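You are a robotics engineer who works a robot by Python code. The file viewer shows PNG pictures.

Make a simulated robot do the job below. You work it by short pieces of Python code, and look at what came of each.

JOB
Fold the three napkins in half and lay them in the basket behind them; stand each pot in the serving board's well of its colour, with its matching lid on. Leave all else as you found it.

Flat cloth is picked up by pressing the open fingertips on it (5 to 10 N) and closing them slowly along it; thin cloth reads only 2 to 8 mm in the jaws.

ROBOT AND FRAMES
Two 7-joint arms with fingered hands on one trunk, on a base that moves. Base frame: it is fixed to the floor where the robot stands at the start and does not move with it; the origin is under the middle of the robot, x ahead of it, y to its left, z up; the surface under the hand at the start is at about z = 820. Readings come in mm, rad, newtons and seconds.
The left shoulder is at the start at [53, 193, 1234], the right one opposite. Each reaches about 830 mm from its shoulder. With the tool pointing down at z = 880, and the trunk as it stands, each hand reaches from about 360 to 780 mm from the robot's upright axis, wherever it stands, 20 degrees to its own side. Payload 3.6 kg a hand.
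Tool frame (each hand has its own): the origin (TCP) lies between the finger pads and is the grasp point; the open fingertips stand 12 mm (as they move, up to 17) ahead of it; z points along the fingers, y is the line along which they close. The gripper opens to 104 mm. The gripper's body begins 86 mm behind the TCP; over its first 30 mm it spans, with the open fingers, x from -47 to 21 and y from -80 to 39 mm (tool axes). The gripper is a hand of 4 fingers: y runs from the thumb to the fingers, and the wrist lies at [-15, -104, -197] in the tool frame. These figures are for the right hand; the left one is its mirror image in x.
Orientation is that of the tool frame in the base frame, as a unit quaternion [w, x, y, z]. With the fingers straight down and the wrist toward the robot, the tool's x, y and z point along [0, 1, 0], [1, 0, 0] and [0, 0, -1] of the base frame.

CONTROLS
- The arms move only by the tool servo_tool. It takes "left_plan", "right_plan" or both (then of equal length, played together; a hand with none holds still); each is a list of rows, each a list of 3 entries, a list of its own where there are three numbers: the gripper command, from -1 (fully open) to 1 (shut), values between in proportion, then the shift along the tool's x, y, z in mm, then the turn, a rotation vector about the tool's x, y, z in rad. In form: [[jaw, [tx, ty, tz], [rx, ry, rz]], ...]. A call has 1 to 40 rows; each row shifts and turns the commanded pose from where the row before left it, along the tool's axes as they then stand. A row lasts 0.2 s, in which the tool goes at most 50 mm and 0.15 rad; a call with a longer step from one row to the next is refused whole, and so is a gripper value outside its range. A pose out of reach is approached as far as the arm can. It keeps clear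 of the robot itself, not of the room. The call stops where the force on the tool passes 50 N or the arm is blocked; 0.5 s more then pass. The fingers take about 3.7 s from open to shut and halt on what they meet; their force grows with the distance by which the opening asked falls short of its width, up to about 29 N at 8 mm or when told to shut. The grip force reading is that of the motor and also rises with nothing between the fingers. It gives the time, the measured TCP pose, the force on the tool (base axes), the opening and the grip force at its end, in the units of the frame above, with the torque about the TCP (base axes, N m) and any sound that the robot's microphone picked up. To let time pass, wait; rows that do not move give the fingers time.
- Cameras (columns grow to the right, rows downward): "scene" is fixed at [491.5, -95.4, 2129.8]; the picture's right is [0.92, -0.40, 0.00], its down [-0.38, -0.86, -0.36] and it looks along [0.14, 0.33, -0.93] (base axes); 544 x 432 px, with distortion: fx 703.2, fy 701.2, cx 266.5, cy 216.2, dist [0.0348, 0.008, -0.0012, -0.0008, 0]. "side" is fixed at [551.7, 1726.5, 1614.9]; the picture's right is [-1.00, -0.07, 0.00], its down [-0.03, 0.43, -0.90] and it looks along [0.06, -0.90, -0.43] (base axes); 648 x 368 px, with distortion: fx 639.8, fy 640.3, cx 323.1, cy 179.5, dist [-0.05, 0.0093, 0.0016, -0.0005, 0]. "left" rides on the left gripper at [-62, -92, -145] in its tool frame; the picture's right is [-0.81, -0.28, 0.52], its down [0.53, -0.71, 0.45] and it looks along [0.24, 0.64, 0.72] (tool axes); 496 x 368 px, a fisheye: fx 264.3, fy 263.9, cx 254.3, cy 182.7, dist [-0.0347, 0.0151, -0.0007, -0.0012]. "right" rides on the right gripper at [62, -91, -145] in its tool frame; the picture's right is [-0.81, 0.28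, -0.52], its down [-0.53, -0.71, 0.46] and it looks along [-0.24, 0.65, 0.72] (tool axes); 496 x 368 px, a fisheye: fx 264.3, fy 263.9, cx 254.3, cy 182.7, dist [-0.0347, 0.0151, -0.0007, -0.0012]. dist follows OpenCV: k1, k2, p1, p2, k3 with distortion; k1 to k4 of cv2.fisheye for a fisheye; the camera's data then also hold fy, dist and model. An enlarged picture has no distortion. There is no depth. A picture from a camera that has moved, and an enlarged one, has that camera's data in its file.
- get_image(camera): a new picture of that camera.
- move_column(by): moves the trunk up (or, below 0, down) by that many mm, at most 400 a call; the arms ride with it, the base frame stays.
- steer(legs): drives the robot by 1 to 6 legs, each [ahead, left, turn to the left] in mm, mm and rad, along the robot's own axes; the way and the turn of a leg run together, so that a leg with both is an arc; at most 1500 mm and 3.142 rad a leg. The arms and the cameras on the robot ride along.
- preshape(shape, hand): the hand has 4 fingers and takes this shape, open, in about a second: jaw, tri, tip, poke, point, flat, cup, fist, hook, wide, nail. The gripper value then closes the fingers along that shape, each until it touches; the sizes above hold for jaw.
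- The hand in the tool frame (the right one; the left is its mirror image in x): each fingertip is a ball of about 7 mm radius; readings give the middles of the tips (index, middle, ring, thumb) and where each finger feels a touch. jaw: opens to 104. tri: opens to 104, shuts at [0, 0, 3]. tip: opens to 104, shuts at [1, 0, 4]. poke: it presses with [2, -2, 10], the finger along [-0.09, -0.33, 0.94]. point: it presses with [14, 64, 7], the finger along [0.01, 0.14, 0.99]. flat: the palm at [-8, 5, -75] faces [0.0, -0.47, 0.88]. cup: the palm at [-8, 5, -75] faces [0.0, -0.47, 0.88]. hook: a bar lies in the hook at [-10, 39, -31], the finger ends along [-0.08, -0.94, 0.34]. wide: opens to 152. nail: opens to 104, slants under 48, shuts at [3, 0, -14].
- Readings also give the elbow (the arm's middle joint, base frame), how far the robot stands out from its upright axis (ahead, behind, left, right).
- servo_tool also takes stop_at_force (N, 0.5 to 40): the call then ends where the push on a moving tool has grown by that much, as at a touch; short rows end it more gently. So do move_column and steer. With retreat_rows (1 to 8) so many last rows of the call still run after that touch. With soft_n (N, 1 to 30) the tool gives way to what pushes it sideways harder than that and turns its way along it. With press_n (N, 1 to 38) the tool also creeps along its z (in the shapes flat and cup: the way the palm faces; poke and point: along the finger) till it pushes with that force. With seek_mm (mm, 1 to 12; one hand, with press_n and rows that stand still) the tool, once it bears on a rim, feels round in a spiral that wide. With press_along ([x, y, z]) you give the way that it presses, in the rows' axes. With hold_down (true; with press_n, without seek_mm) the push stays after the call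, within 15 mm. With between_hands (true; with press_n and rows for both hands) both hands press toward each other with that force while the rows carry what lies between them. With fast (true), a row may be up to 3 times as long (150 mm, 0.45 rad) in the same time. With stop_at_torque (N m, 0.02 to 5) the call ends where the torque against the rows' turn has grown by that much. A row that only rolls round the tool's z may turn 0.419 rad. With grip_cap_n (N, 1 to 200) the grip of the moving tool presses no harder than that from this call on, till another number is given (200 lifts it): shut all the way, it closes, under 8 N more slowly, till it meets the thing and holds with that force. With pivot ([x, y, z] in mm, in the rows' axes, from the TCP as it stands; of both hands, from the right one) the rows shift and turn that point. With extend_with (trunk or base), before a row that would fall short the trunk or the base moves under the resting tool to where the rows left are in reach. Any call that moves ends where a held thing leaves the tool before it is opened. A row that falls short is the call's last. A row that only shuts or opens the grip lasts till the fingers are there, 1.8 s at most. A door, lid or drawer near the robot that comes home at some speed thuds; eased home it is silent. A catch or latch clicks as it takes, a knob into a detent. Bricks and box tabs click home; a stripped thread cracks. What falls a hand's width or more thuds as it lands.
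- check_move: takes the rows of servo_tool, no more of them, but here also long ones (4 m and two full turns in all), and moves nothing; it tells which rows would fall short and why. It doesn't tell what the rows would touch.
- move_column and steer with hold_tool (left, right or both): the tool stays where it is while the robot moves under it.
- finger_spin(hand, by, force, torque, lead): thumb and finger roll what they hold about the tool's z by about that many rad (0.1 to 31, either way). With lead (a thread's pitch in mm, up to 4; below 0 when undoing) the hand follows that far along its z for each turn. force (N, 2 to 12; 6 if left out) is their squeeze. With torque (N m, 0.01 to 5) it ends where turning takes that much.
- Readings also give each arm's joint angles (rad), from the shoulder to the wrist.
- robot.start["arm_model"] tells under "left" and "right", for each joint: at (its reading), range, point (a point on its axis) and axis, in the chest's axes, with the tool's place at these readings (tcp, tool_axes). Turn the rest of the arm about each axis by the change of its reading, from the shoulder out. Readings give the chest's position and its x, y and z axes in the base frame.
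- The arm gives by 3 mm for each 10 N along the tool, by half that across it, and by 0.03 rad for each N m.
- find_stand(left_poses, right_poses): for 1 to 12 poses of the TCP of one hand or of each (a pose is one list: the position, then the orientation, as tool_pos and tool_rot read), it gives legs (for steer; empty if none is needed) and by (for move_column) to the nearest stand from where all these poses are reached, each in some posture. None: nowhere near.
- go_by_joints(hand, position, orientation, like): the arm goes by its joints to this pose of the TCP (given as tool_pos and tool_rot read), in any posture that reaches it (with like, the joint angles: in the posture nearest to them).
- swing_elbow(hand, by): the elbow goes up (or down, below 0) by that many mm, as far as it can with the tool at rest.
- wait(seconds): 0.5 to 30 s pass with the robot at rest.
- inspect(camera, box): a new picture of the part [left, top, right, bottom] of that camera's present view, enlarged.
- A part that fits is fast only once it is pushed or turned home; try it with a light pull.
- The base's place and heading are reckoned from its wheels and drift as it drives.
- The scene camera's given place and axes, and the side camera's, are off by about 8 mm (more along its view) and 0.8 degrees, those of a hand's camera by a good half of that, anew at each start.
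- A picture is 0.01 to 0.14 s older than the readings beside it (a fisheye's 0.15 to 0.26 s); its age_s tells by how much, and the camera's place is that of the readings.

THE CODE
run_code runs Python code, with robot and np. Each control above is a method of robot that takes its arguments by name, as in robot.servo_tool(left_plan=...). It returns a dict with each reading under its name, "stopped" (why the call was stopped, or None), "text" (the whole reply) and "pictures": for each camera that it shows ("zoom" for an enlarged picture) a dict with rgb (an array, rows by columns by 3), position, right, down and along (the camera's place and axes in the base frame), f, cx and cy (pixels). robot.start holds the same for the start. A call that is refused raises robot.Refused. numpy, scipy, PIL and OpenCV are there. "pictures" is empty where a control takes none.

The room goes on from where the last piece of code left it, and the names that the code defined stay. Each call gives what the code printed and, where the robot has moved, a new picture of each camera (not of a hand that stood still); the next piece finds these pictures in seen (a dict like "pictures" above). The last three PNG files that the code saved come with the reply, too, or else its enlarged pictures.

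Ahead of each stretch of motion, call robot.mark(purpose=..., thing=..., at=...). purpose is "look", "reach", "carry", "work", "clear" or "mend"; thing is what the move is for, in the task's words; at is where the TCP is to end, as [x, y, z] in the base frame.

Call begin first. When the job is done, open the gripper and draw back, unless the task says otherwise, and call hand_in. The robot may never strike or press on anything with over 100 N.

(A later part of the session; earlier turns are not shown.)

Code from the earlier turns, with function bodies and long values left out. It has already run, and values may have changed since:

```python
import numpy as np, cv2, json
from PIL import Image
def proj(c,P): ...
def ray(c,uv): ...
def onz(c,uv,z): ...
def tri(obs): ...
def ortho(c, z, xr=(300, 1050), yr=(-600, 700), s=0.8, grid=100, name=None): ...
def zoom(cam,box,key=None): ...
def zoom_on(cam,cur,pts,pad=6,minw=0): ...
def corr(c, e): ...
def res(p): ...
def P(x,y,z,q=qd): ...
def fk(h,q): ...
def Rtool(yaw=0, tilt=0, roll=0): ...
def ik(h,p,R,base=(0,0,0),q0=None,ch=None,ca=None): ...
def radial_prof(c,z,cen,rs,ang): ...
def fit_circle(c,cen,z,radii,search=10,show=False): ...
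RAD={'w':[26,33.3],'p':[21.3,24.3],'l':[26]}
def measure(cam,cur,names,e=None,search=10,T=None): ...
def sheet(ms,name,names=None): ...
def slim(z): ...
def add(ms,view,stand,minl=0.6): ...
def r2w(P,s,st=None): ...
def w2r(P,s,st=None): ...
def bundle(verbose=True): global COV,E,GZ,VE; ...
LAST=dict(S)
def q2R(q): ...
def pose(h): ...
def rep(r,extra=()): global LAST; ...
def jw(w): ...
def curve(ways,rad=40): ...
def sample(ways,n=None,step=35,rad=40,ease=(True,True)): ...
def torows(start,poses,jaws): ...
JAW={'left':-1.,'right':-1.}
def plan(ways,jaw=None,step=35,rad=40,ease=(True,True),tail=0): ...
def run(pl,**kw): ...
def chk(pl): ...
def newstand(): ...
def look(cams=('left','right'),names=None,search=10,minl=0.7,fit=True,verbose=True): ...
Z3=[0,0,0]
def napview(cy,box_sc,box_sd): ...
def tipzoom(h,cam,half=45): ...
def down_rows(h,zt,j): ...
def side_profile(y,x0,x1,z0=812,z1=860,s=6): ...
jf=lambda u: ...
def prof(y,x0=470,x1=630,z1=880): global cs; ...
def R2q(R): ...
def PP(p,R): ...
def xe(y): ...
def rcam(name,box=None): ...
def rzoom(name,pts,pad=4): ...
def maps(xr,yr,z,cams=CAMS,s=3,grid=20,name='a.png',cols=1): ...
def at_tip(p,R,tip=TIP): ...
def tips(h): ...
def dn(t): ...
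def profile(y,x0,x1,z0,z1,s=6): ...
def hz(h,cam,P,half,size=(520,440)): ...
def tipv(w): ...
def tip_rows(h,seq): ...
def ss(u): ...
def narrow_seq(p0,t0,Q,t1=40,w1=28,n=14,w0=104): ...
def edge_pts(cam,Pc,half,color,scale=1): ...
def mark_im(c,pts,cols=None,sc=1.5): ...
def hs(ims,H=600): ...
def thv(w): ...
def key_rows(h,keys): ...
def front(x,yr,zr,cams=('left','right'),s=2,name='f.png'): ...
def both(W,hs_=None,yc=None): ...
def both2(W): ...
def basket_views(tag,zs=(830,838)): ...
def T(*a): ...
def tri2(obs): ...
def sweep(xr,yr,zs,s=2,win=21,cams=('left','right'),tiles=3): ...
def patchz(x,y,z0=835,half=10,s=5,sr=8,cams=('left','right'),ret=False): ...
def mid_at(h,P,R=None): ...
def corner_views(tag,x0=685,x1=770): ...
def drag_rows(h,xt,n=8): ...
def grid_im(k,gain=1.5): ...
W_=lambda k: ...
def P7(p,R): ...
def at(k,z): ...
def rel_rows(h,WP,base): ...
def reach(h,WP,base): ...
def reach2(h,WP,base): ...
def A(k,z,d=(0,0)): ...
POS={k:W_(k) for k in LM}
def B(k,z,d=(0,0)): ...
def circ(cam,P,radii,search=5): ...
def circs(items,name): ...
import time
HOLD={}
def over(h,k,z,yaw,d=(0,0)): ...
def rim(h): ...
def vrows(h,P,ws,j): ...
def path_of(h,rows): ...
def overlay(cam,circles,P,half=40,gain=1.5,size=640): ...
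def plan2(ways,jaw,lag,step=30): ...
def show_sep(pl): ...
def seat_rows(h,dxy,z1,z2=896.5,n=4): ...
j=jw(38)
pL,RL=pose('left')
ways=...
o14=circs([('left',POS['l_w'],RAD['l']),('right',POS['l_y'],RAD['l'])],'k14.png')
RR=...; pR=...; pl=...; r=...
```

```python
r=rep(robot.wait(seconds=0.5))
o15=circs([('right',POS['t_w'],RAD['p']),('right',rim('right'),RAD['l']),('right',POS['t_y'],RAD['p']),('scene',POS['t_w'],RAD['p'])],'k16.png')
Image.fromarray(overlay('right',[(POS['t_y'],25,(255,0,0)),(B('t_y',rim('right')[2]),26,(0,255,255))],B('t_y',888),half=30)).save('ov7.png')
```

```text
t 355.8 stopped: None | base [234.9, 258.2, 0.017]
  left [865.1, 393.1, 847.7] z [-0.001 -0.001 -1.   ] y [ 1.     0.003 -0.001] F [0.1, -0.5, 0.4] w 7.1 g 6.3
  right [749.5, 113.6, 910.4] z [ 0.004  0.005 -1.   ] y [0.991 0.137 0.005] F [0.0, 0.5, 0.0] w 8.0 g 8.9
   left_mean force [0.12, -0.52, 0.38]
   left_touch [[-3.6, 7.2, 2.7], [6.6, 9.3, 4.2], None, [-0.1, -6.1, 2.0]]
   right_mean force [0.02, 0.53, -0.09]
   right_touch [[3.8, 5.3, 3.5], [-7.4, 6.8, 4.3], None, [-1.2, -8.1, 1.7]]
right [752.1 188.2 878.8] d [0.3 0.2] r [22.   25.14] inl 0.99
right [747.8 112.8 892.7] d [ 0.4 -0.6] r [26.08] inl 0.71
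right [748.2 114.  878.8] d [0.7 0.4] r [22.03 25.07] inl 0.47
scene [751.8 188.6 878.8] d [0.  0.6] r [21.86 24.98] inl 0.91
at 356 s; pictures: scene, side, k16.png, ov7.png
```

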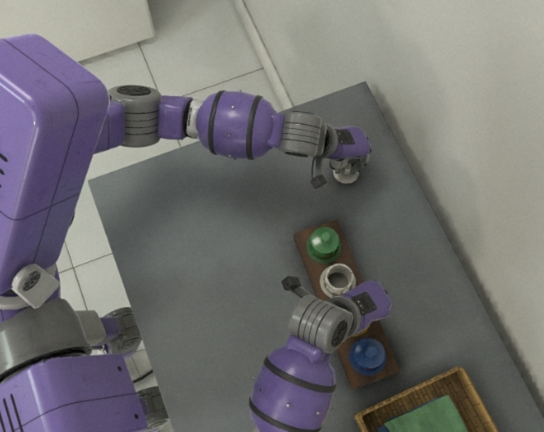

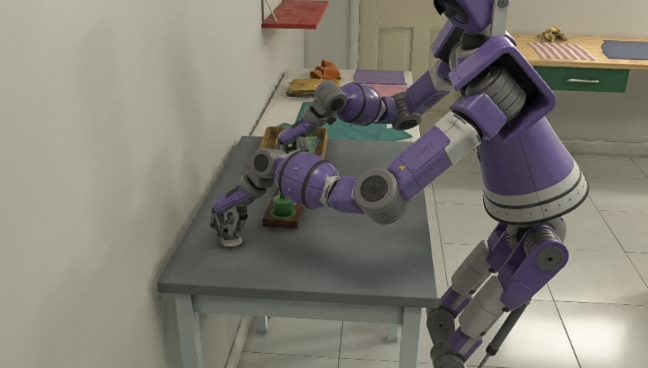

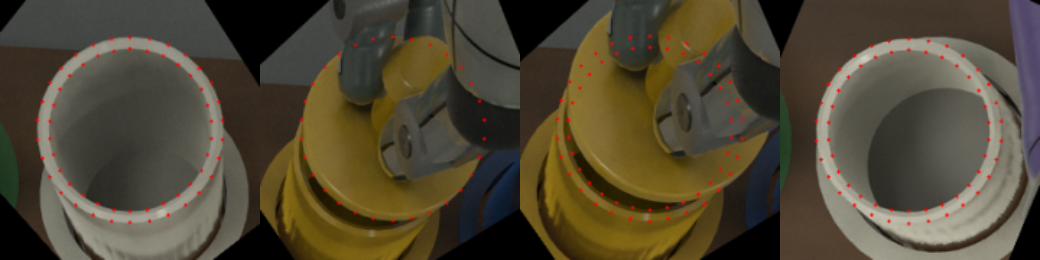

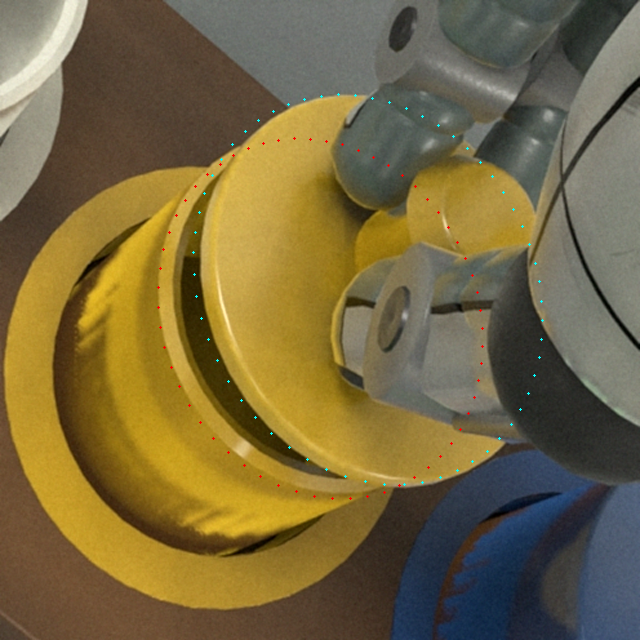

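```python
r=run({'right_plan':seat_rows('right',(0.3,1.0),900.8,895.5)},stop_at_force=3)
if pose('right')[0][2]<900.6:
    j=jw(38)
    robot.mark(purpose='clear',thing='yellow lid',at=[640,-50,970])
    r=run({'right_plan':[[j,Z3,Z3]]})
    POS['t_w']=np.array([751.8,188.1,878.8])
    robot.mark(purpose='carry',thing='white lid',at=list(map(float,B('t_w',900))))
    pL,RL=pose('left'); pR,RR=pose('right')
    ways={'right':[(pR+[0,0,22],RR),(pR+[-18,-22,48],Rtool(8,2)),(np.array([640,-50,970.]),Rtool(5,10))],
          'left':[(pL+[0,0,25],RL),(pL+[-10,-30,72],Rtool(-4,0)),(np.array([815,245,932.]),Rtool(-14,0)),over('left','t_w',928,-18,(16,6)),over('left','t_w',911,-18)]}
    pl=plan(ways,jaw={'left':1.,'right':lambda u:j if u<1.5 else -1.},step=28,tail=2); show_sep(pl)
    ok=True
    for p,R in path_of('left',pl['left_plan']):
        c=np.hypot(*(p[:2]-POS['t_g'][:2])); print(p.round(0),round(c)); ok&=c>62
    r=robot.check_move(**pl); print(len(pl['left_plan']),r['text'][:100],ok)
    if ok and 'every row' in r['text']:
        r=run(pl); time.sleep(0.8)
        o16=circs([('left',B('t_y',881.3),RAD['l']),('left',rim('left'),RAD['l']),('left',POS['t_w'],RAD['p'])],'k17.png')
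        Image.fromarray(overlay('left',[(POS['t_w'],25,(255,0,0)),(B('t_w',rim('left')[2]),26,(0,0,255))],B('t_w',888),half=30,gain=1.1)).save('ov8.png')
        Image.fromarray(profile(POS['t_w'][1],700,800,850,940,s=8)).save('prof35.png')
```

```text
t 357.8 stopped: stopped in row 7 (right hand): the force on the tool changed by as much as was asked; the commanded pose now lies on the row's line, as far along as the tool got | base [234.9, 258.2, 0.017]
  left [865.0, 392.9, 847.5] z [-0.001 -0.001 -1.   ] y [ 1.     0.003 -0.001] F [0.2, -0.8, 0.3] w 8.3 g 6.5
  right [750.2, 114.8, 899.4] z [ 0.004  0.005 -1.   ] y [0.991 0.137 0.005] F [-0.2, 0.3, 0.8] w 7.7 g 8.7
   left_touch [[-5.4, 8.3, 3.1], [6.3, 8.6, 2.6], None, [-0.1, -5.7, 2.4]]
   right_touch [[4.3, 3.7, 2.9], [-6.3, 6.1, 4.0], None, [-0.8, -8.0, 1.6]]
   right joints allow a turn about the tool's z of [1.047, -3.491]
   stopped in row 7 (right hand) the force on the tool changed by as much as was asked; the commanded pose now lies on the row's line, as far along as the tool got
t 359.6 stopped: None | base [234.9, 258.2, 0.017]
  left [865.1, 393.0, 847.5] z [-0.001 -0.001 -1.   ] y [ 1.     0.003 -0.001] F [0.1, -0.7, 0.3] w 6.1 g 6.2
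  right [750.2, 114.8, 899.2] z [ 0.003  0.003 -1.   ] y [0.991 0.137 0.003] F [-0.4, 0.3, 0.2] w 36.7 g 0.0
   left_mean force [0.1, -0.79, 0.22]
   left_touch [[-5.0, 7.3, 3.5], [6.6, 8.1, 3.8], None, [0.7, -5.9, 2.5]]
   right_mean force [-0.21, 0.35, 0.46]
   right joints allow a turn about the tool's z of [1.047, -3.491]
[304, 303, 302, 299, 294, 288, 283, 277, 272, 267, 264, 265, 268, 268, 268]
[865. 393. 857.] 170
[864. 389. 875.] 166
[860. 377. 898.] 155
[853. 358. 914.] 137
[845. 334. 922.] 115
[837. 310. 925.] 94
[829. 285. 928.] 77
[819. 261. 930.] 64
[806. 238. 931.] 56
[790. 218. 930.] 57
[771. 200. 925.] 65
[758. 190. 917.] 73
[751. 188. 911.] 75
[751. 188. 911.] 75
[751. 188. 911.] 75
15 every row is in reach
left fingertips at the last pose, as now bent (base frame): [[759.0, 175.0, 90 False
at 360 s; pictures: scene, right, side
```

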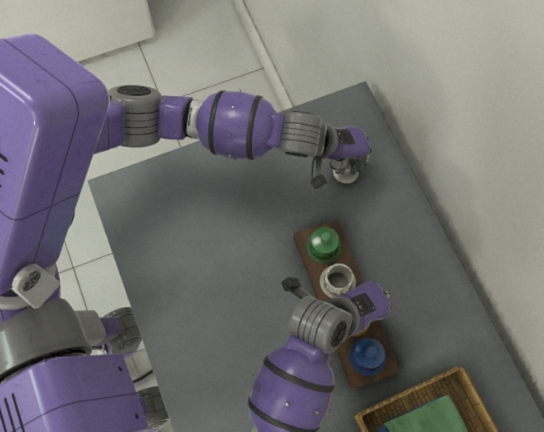

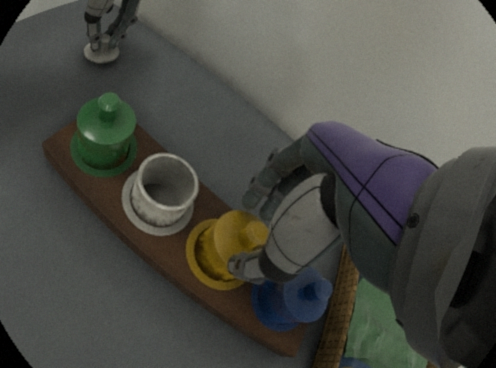

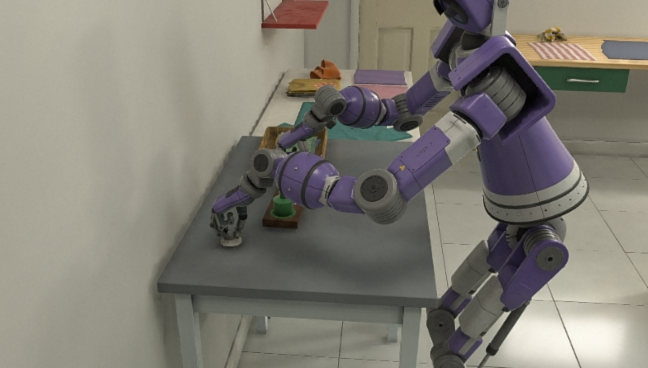

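```python
r=run(pl); time.sleep(0.8)
o16=circs([('left',B('t_y',881.3),RAD['l']),('left',rim('left'),RAD['l']),('left',POS['t_w'],RAD['p'])],'k17.png')
Image.fromarray(overlay('left',[(POS['t_w'],25,(255,0,0)),(B('t_w',rim('left')[2]),26,(0,0,255))],B('t_w',888),half=30,gain=1.1)).save('ov8.png')
Image.fromarray(profile(POS['t_w'][1],700,800,850,940,s=8)).save('prof35.png')
```

```text
t 362.8 stopped: None | base [234.9, 258.2, 0.017]
  left [750.8, 187.0, 911.2] z [-0.002 -0.001 -1.   ] y [ 0.95  -0.313 -0.001] F [0.2, -0.8, -0.2] w 6.6 g 6.6
  right [640.5, -50.5, 970.3] z [ 0.172  0.011 -0.985] y [0.981 0.091 0.172] F [-0.2, 0.4, 0.1] w 98.3 g 0.0
   left_mean force [0.16, -0.63, -0.1]
   left_touch [[-5.2, 8.1, 3.1], [6.3, 8.6, 4.2], None, [0.0, -6.5, 1.2]]
   right_mean force [-0.18, 0.29, 0.07]
   left joints allow a turn about the tool's z of [1.92, -1.222]
   right joints allow a turn about the tool's z of [1.047, -3.84]
left [749.3 113.2 881.3] d [ 1.8 -0.4] r [25.97] inl 0.83
left [750.8 187.5 892.9] d [-0.4 -0.1] r [25.91] inl 0.68
left [749.8 187.1 878.8] d [-2. -1.] r [20.77 23.05] inl 0.41
at 363 s; pictures: scene, right, left, side, k17.png, ov8.png, prof35.png
```

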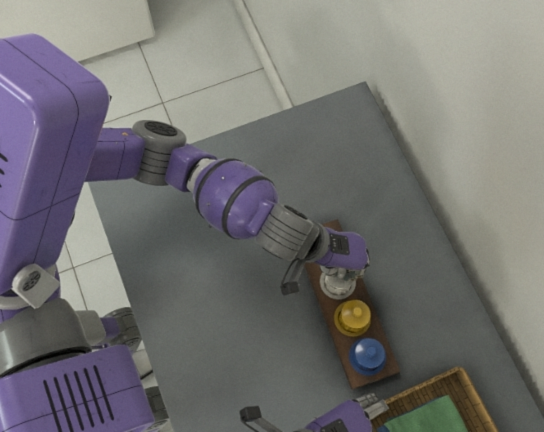

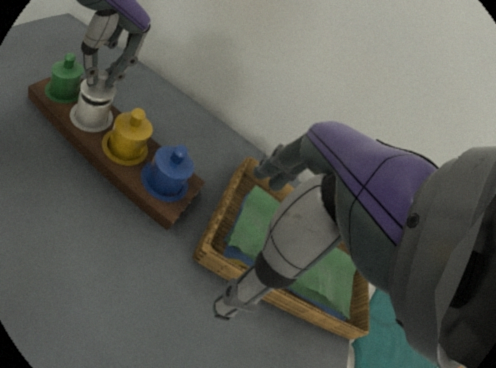

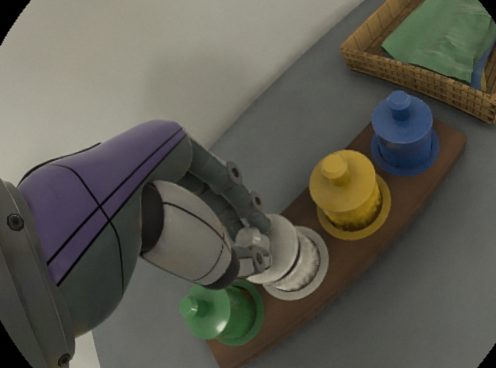

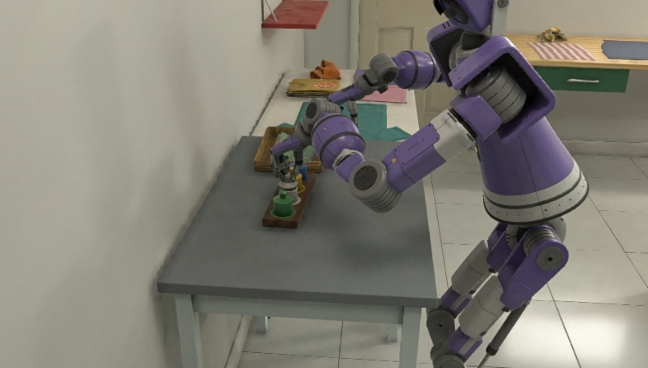

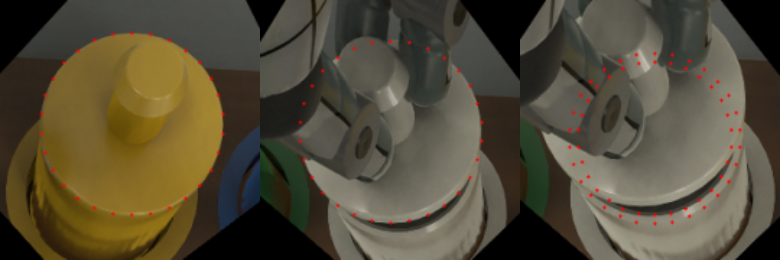

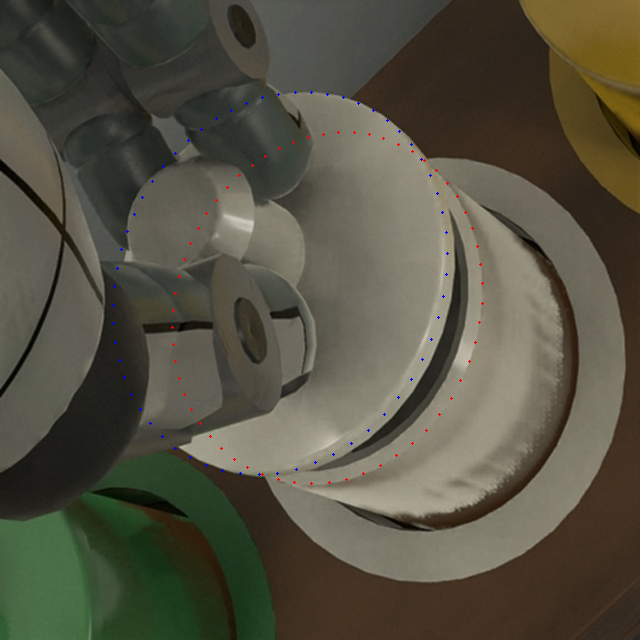

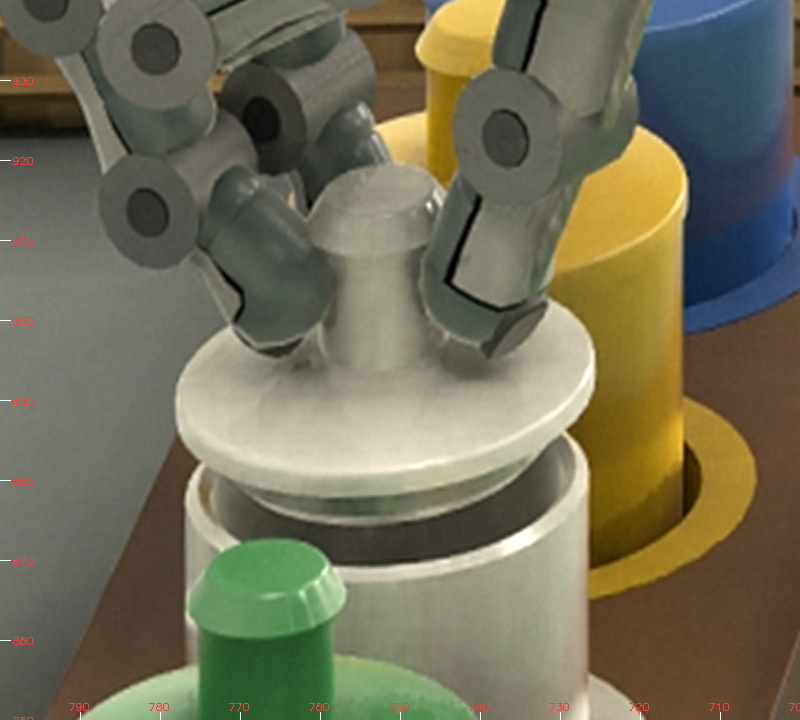

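```python
r=run({'left_plan':seat_rows('left',(0.3,0.4),901.3,896)},stop_at_force=3)
if pose('left')[0][2]<901:
    j=jw(38)
    robot.mark(purpose='clear',thing='white lid',at=[630,400,975])
    r=run({'left_plan':[[j,Z3,Z3]]})
    pL,RL=pose('left')
    pl=plan({'left':[(pL+[0,0,24],RL),(pL+[-18,22,52],Rtool(-16,2)),(np.array([630,400,975.]),Rtool(-5,10))]},jaw={'left':lambda u:j if u<1.5 else -1.},step=28,tail=2)
    r=robot.check_move(**pl); print(r['text'][:30])
    if 'every row' in r['text']:
        r=run(pl); time.sleep(0.8)
        c1=rzoom('side',[[x,y,z] for x in (690,810) for y in (20,300) for z in (820,910)])
        c2=rzoom('scene',[[x,y,z] for x in (700,800) for y in (0,300) for z in (820,910)])
        c3=rzoom('right',[[x,y,z] for x in (710,790) for y in (10,290) for z in (830,910)])
        c4=rzoom('left',[[x,y,z] for x in (710,790) for y in (10,290) for z in (830,910)])
        g=lambda c:np.clip(c['rgb']*1.4,0,255).astype(np.uint8)
        Image.fromarray(hs([g(c1),g(c2)],560)).save('fin1.png'); Image.fromarray(hs([g(c3),g(c4)],640)).save('fin2.png')
        for k in ('t_g','t_w','t_y','t_b'):
            for cam in ('scene',):
                f=circ(cam,B(k,881.5),RAD['l']); print(k,cam,f['c'].round(1),(f['c']-POS['w_'+k[-1]])[:2].round(1),f['r'].round(1),round(f['inl'],2))
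        c5=rzoom('side',[[x,y,z] for x in (680,900) for y in (-340,-40) for z in (820,870)])
        Image.fromarray(cv2.resize(g(c5),None,fx=1.6,fy=1.6,interpolation=cv2.INTER_CUBIC)).save('fin3.png')
```

```text
t 364.7 stopped: stopped in row 7 (left hand): the force on the tool changed by as much as was asked; the commanded pose now lies on the row's line, as far along as the tool got | base [234.9, 258.2, 0.017]
  left [751.5, 187.6, 899.9] z [-0.002 -0.001 -1.   ] y [ 0.95  -0.313 -0.001] F [0.0, -0.8, 1.0] w 7.5 g 7.6
  right [640.3, -50.4, 970.3] z [ 0.172  0.011 -0.985] y [0.981 0.091 0.172] F [-0.1, 0.4, 0.1] w 98.3 g 0.0
   left_touch [[-4.9, 8.2, 3.0], [5.6, 8.1, 3.9], None, [-0.7, -6.1, 1.7]]
   left joints allow a turn about the tool's z of [1.92, -1.396]
   stopped in row 7 (left hand) the force on the tool changed by as much as was asked; the commanded pose now lies on the row's line, as far along as the tool got
t 366.2 stopped: None | base [234.9, 258.2, 0.017]
  left [751.6, 187.7, 899.5] z [-0.002 -0.001 -1.   ] y [ 0.95  -0.313 -0.001] F [0.1, -0.5, 0.2] w 37.7 g 0.0
  right [640.4, -50.4, 970.3] z [ 0.172  0.011 -0.985] y [0.981 0.091 0.172] F [-0.2, 0.4, 0.0] w 98.3 g 0.1
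   left_mean force [0.09, -0.69, 0.55]
   right_mean force [-0.15, 0.38, 0.07]
   left joints allow a turn about the tool's z of [1.92, -1.396]
left hand would fall short: ro
at 366 s; pictures: scene, left, side
```

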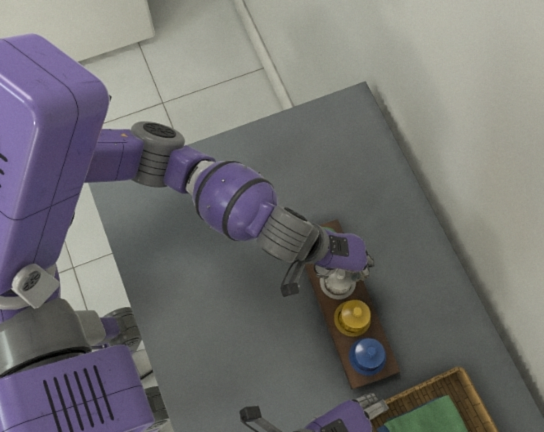

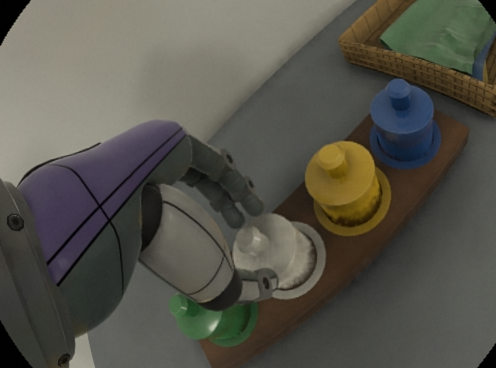

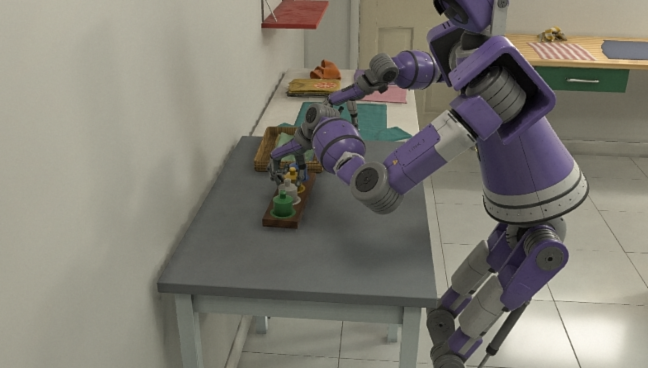

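```python
print(r['text'][:220])
pL,RL=pose('left'); j=JAW['left']
for tgt,t in (([665,420,970.],5),([680,440,965.],0),([700,450,965.],0)):
    pl=plan({'left':[(pL+[0,0,24],RL),(pL+[-12,22,52],Rtool(-16,0)),(np.array(tgt),Rtool(-5,t))]},jaw={'left':lambda u:j if u<1.5 else -1.},step=28,tail=2)
    r=robot.check_move(**pl); print(tgt,r['text'][:120])
    if 'every row' in r['text']: break
if 'every row' in r['text']:
    robot.mark(purpose='clear',thing='white lid',at=list(map(float,tgt)))
    r=run(pl); time.sleep(0.8)
    c1=rzoom('side',[[x,y,z] for x in (690,810) for y in (20,300) for z in (820,910)])
    c2=rzoom('scene',[[x,y,z] for x in (700,800) for y in (0,300) for z in (820,910)])
    c3=rzoom('right',[[x,y,z] for x in (710,790) for y in (10,290) for z in (830,910)])
    c4=rzoom('left',[[x,y,z] for x in (710,790) for y in (10,290) for z in (830,910)])
    g=lambda c:np.clip(c['rgb']*1.4,0,255).astype(np.uint8)
    Image.fromarray(hs([g(c1),g(c2)],520)).save('fin1.png'); Image.fromarray(hs([g(c3),g(c4)],640)).save('fin2.png')
    for k in ('t_g','t_w','t_y','t_b'):
        f=circ('scene',B(k,881.5),RAD['l']); print(k,f['c'].round(1),(f['c']-POS['w_'+k[-1]])[:2].round(1),f['r'].round(1),round(f['inl'],2))
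    c5=rzoom('side',[[x,y,z] for x in (680,900) for y in (-340,-40) for z in (820,870)])
    Image.fromarray(cv2.resize(g(c5),None,fx=1.6,fy=1.6,interpolation=cv2.INTER_CUBIC)).save('fin3.png')
```

```text
left hand would fall short: row 11, 12 (row 11: joint 4 at its end (1 is at the shoulder); short by 11.0 mm and 0.017 rad; the last pose is in reach with the trunk moved by 50.0 mm; with extend_with the robot looks for a
[665, 420, 970.0] every row is in reach
left fingertips at the last pose, as now bent (base frame): [[689.0, 409.0, 969.0], [691.0, 426.0,
t 369.1 stopped: None | base [234.9, 258.2, 0.017]
  left [663.8, 419.7, 970.6] z [ 0.083 -0.008 -0.997] y [ 0.993 -0.087  0.083] F [0.1, -0.8, 0.1] w 96.9 g 0.0
  right [640.4, -50.4, 970.2] z [ 0.172  0.011 -0.985] y [0.981 0.091 0.172] F [-0.1, 0.4, 0.1] w 98.3 g 0.0
   left_mean force [0.19, -0.6, 0.14]
   right_mean force [-0.15, 0.36, 0.05]
   left joints allow a turn about the tool's z of [4.189, -0.524]
t_g [755.9 262.9 881.5] [0.5 0.2] [25.9] 0.85
t_w [753.1 189.2 881.5] [2.1 0.3] [25.9] 0.93
t_y [749.2 113.6 881.5] [ 2.5 -1.3] [25.9] 0.89
t_b [742.5  41.2 881.5] [ 0.2 -0.4] [25.8] 0.87
at 377 s; pictures: scene, left, side, fin1.png, fin2.png, fin3.png
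```

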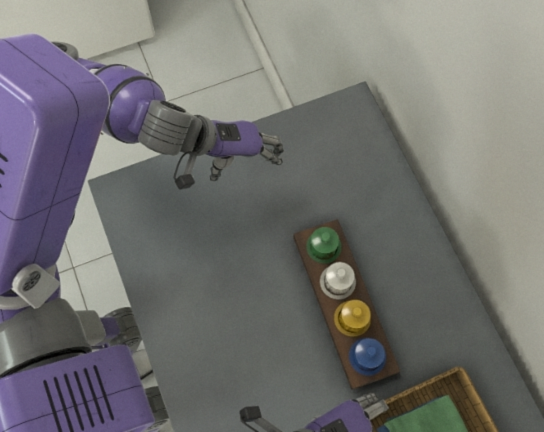

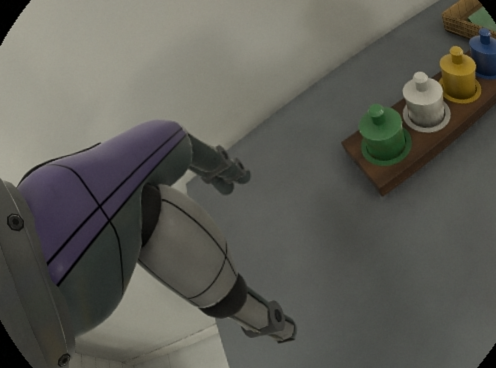

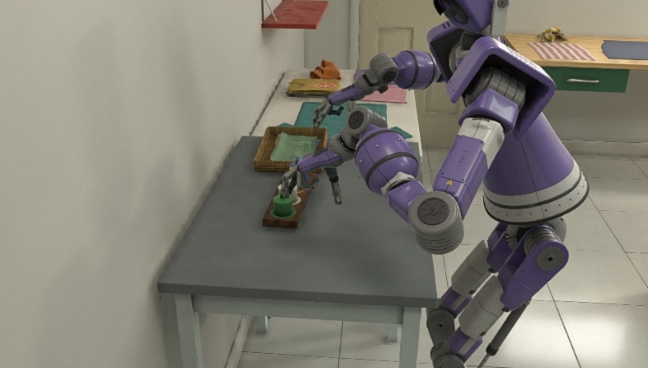

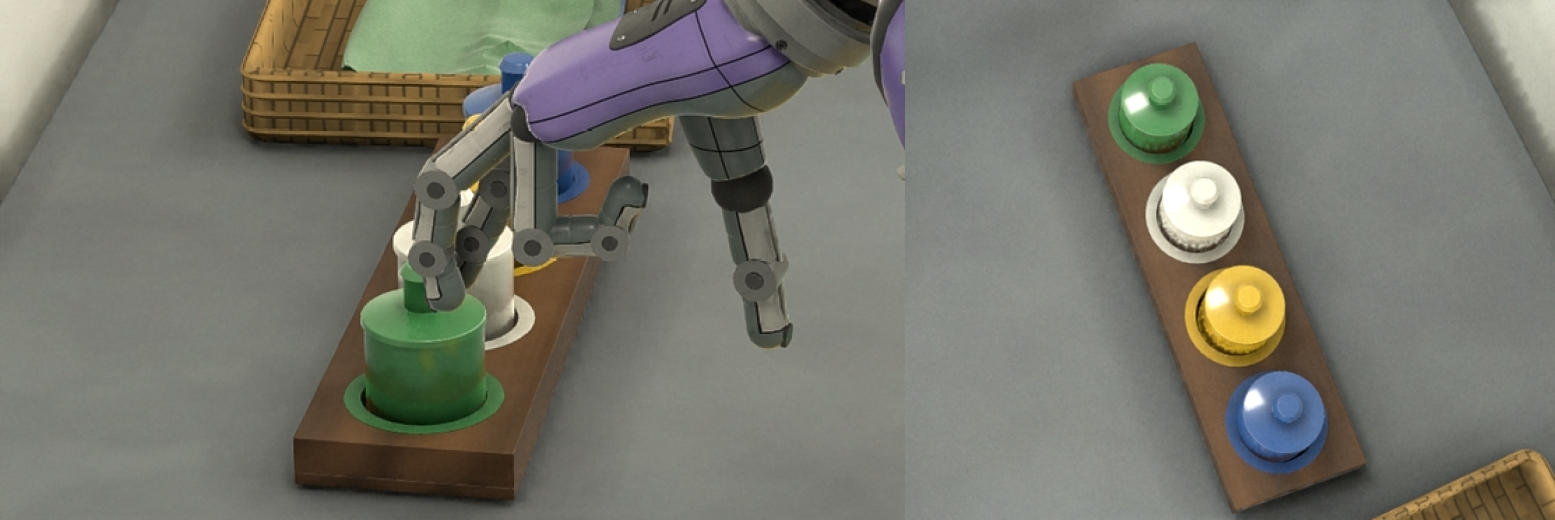

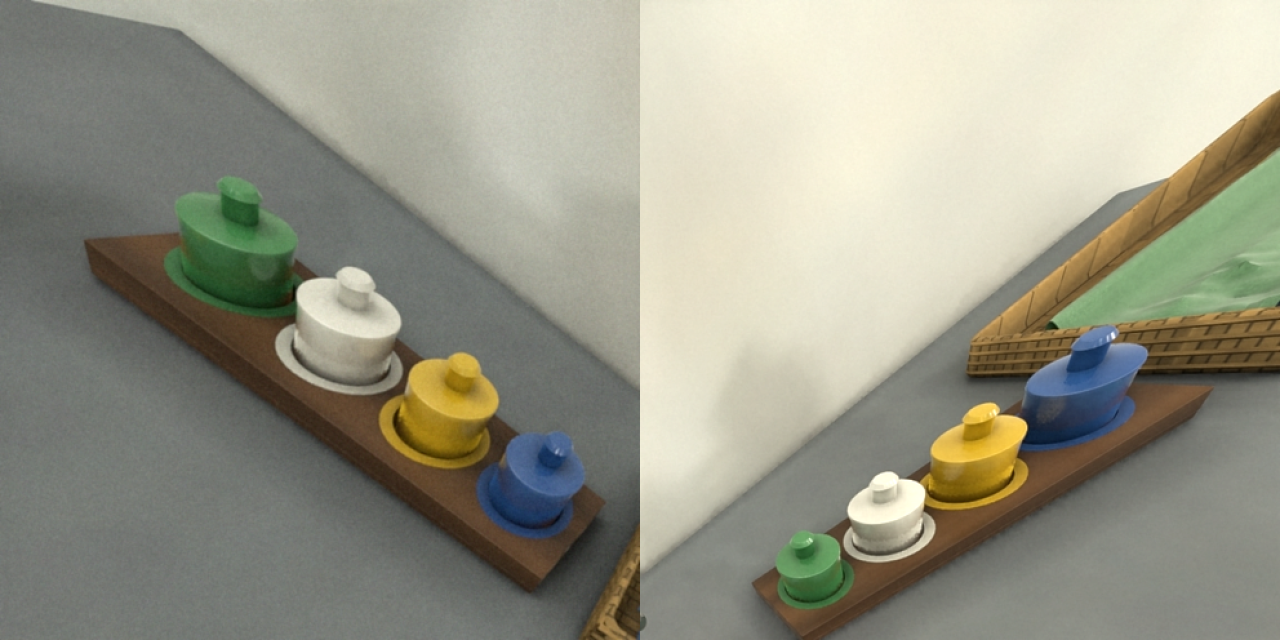

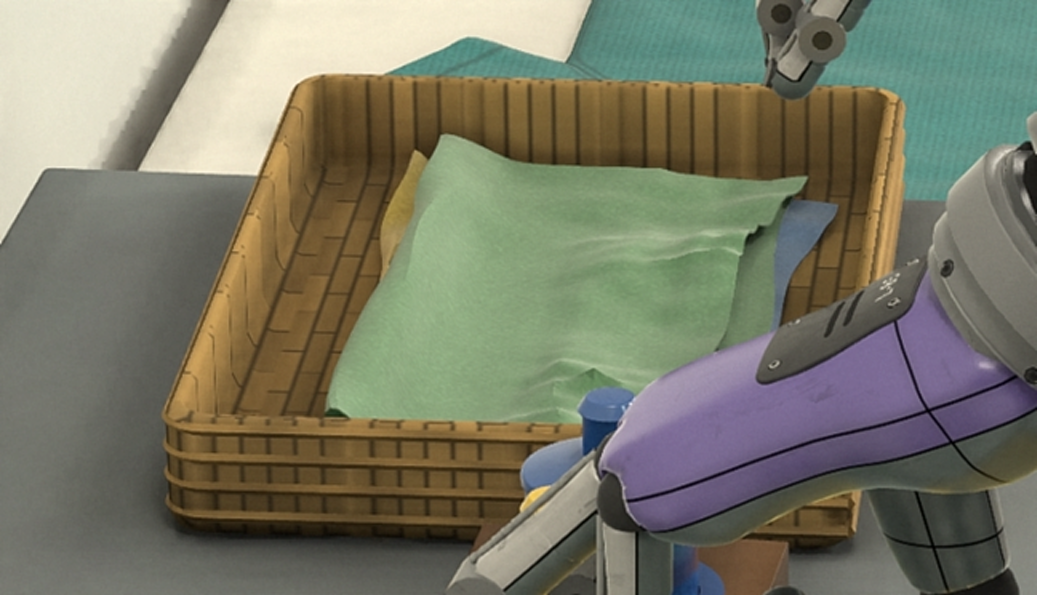

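```python
ims=[]
for k in ('t_g','t_w','t_y','t_b'):
    fs=[circ(cam,B(k,881.5),RAD['l']) for cam in ('scene','right')]
    P=fs[0]['c']; print(k,[(f['c'].round(1).tolist(),round(float(f['r'][0]),1),round(f['inl'],2)) for f in fs if f])
    ims.append(overlay('right',[(P,26,(255,0,0)),(P+[0,0,24.2],7,(255,0,255))],P+[0,0,2],half=27,gain=1.5,size=400))
Image.fromarray(np.hstack(ims)).save('fin4.png')
```

```text
t_g [([756.0, 262.9, 881.5], 25.9, np.float64(0.86)), ([755.6, 262.3, 881.5], 25.9, np.float64(0.82))]
t_w [([753.1, 189.2, 881.5], 25.9, np.float64(0.93)), ([753.0, 188.7, 881.5], 26.0, np.float64(0.82))]
t_y [([749.2, 113.6, 881.5], 25.9, np.float64(0.89)), ([749.3, 113.0, 881.5], 26.0, np.float64(0.73))]
t_b [([742.4, 41.2, 881.5], 25.8, np.float64(0.86)), ([742.6, 40.6, 881.5], 26.0, np.float64(0.8))]
at 387 s; pictures: fin4.png
```

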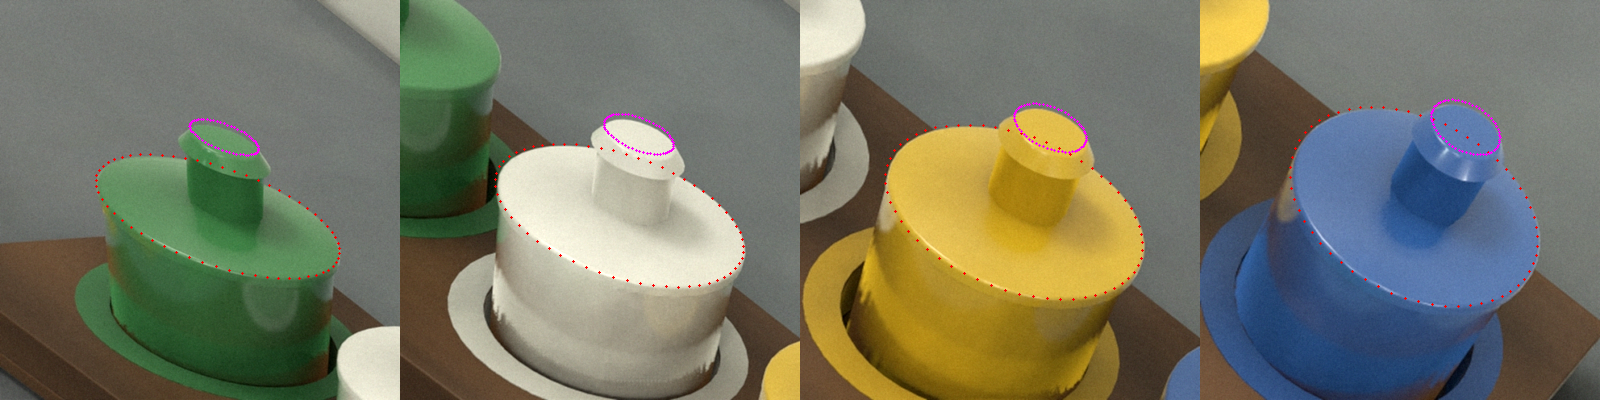

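Request:
hand_in()

```text
Handed in.
```

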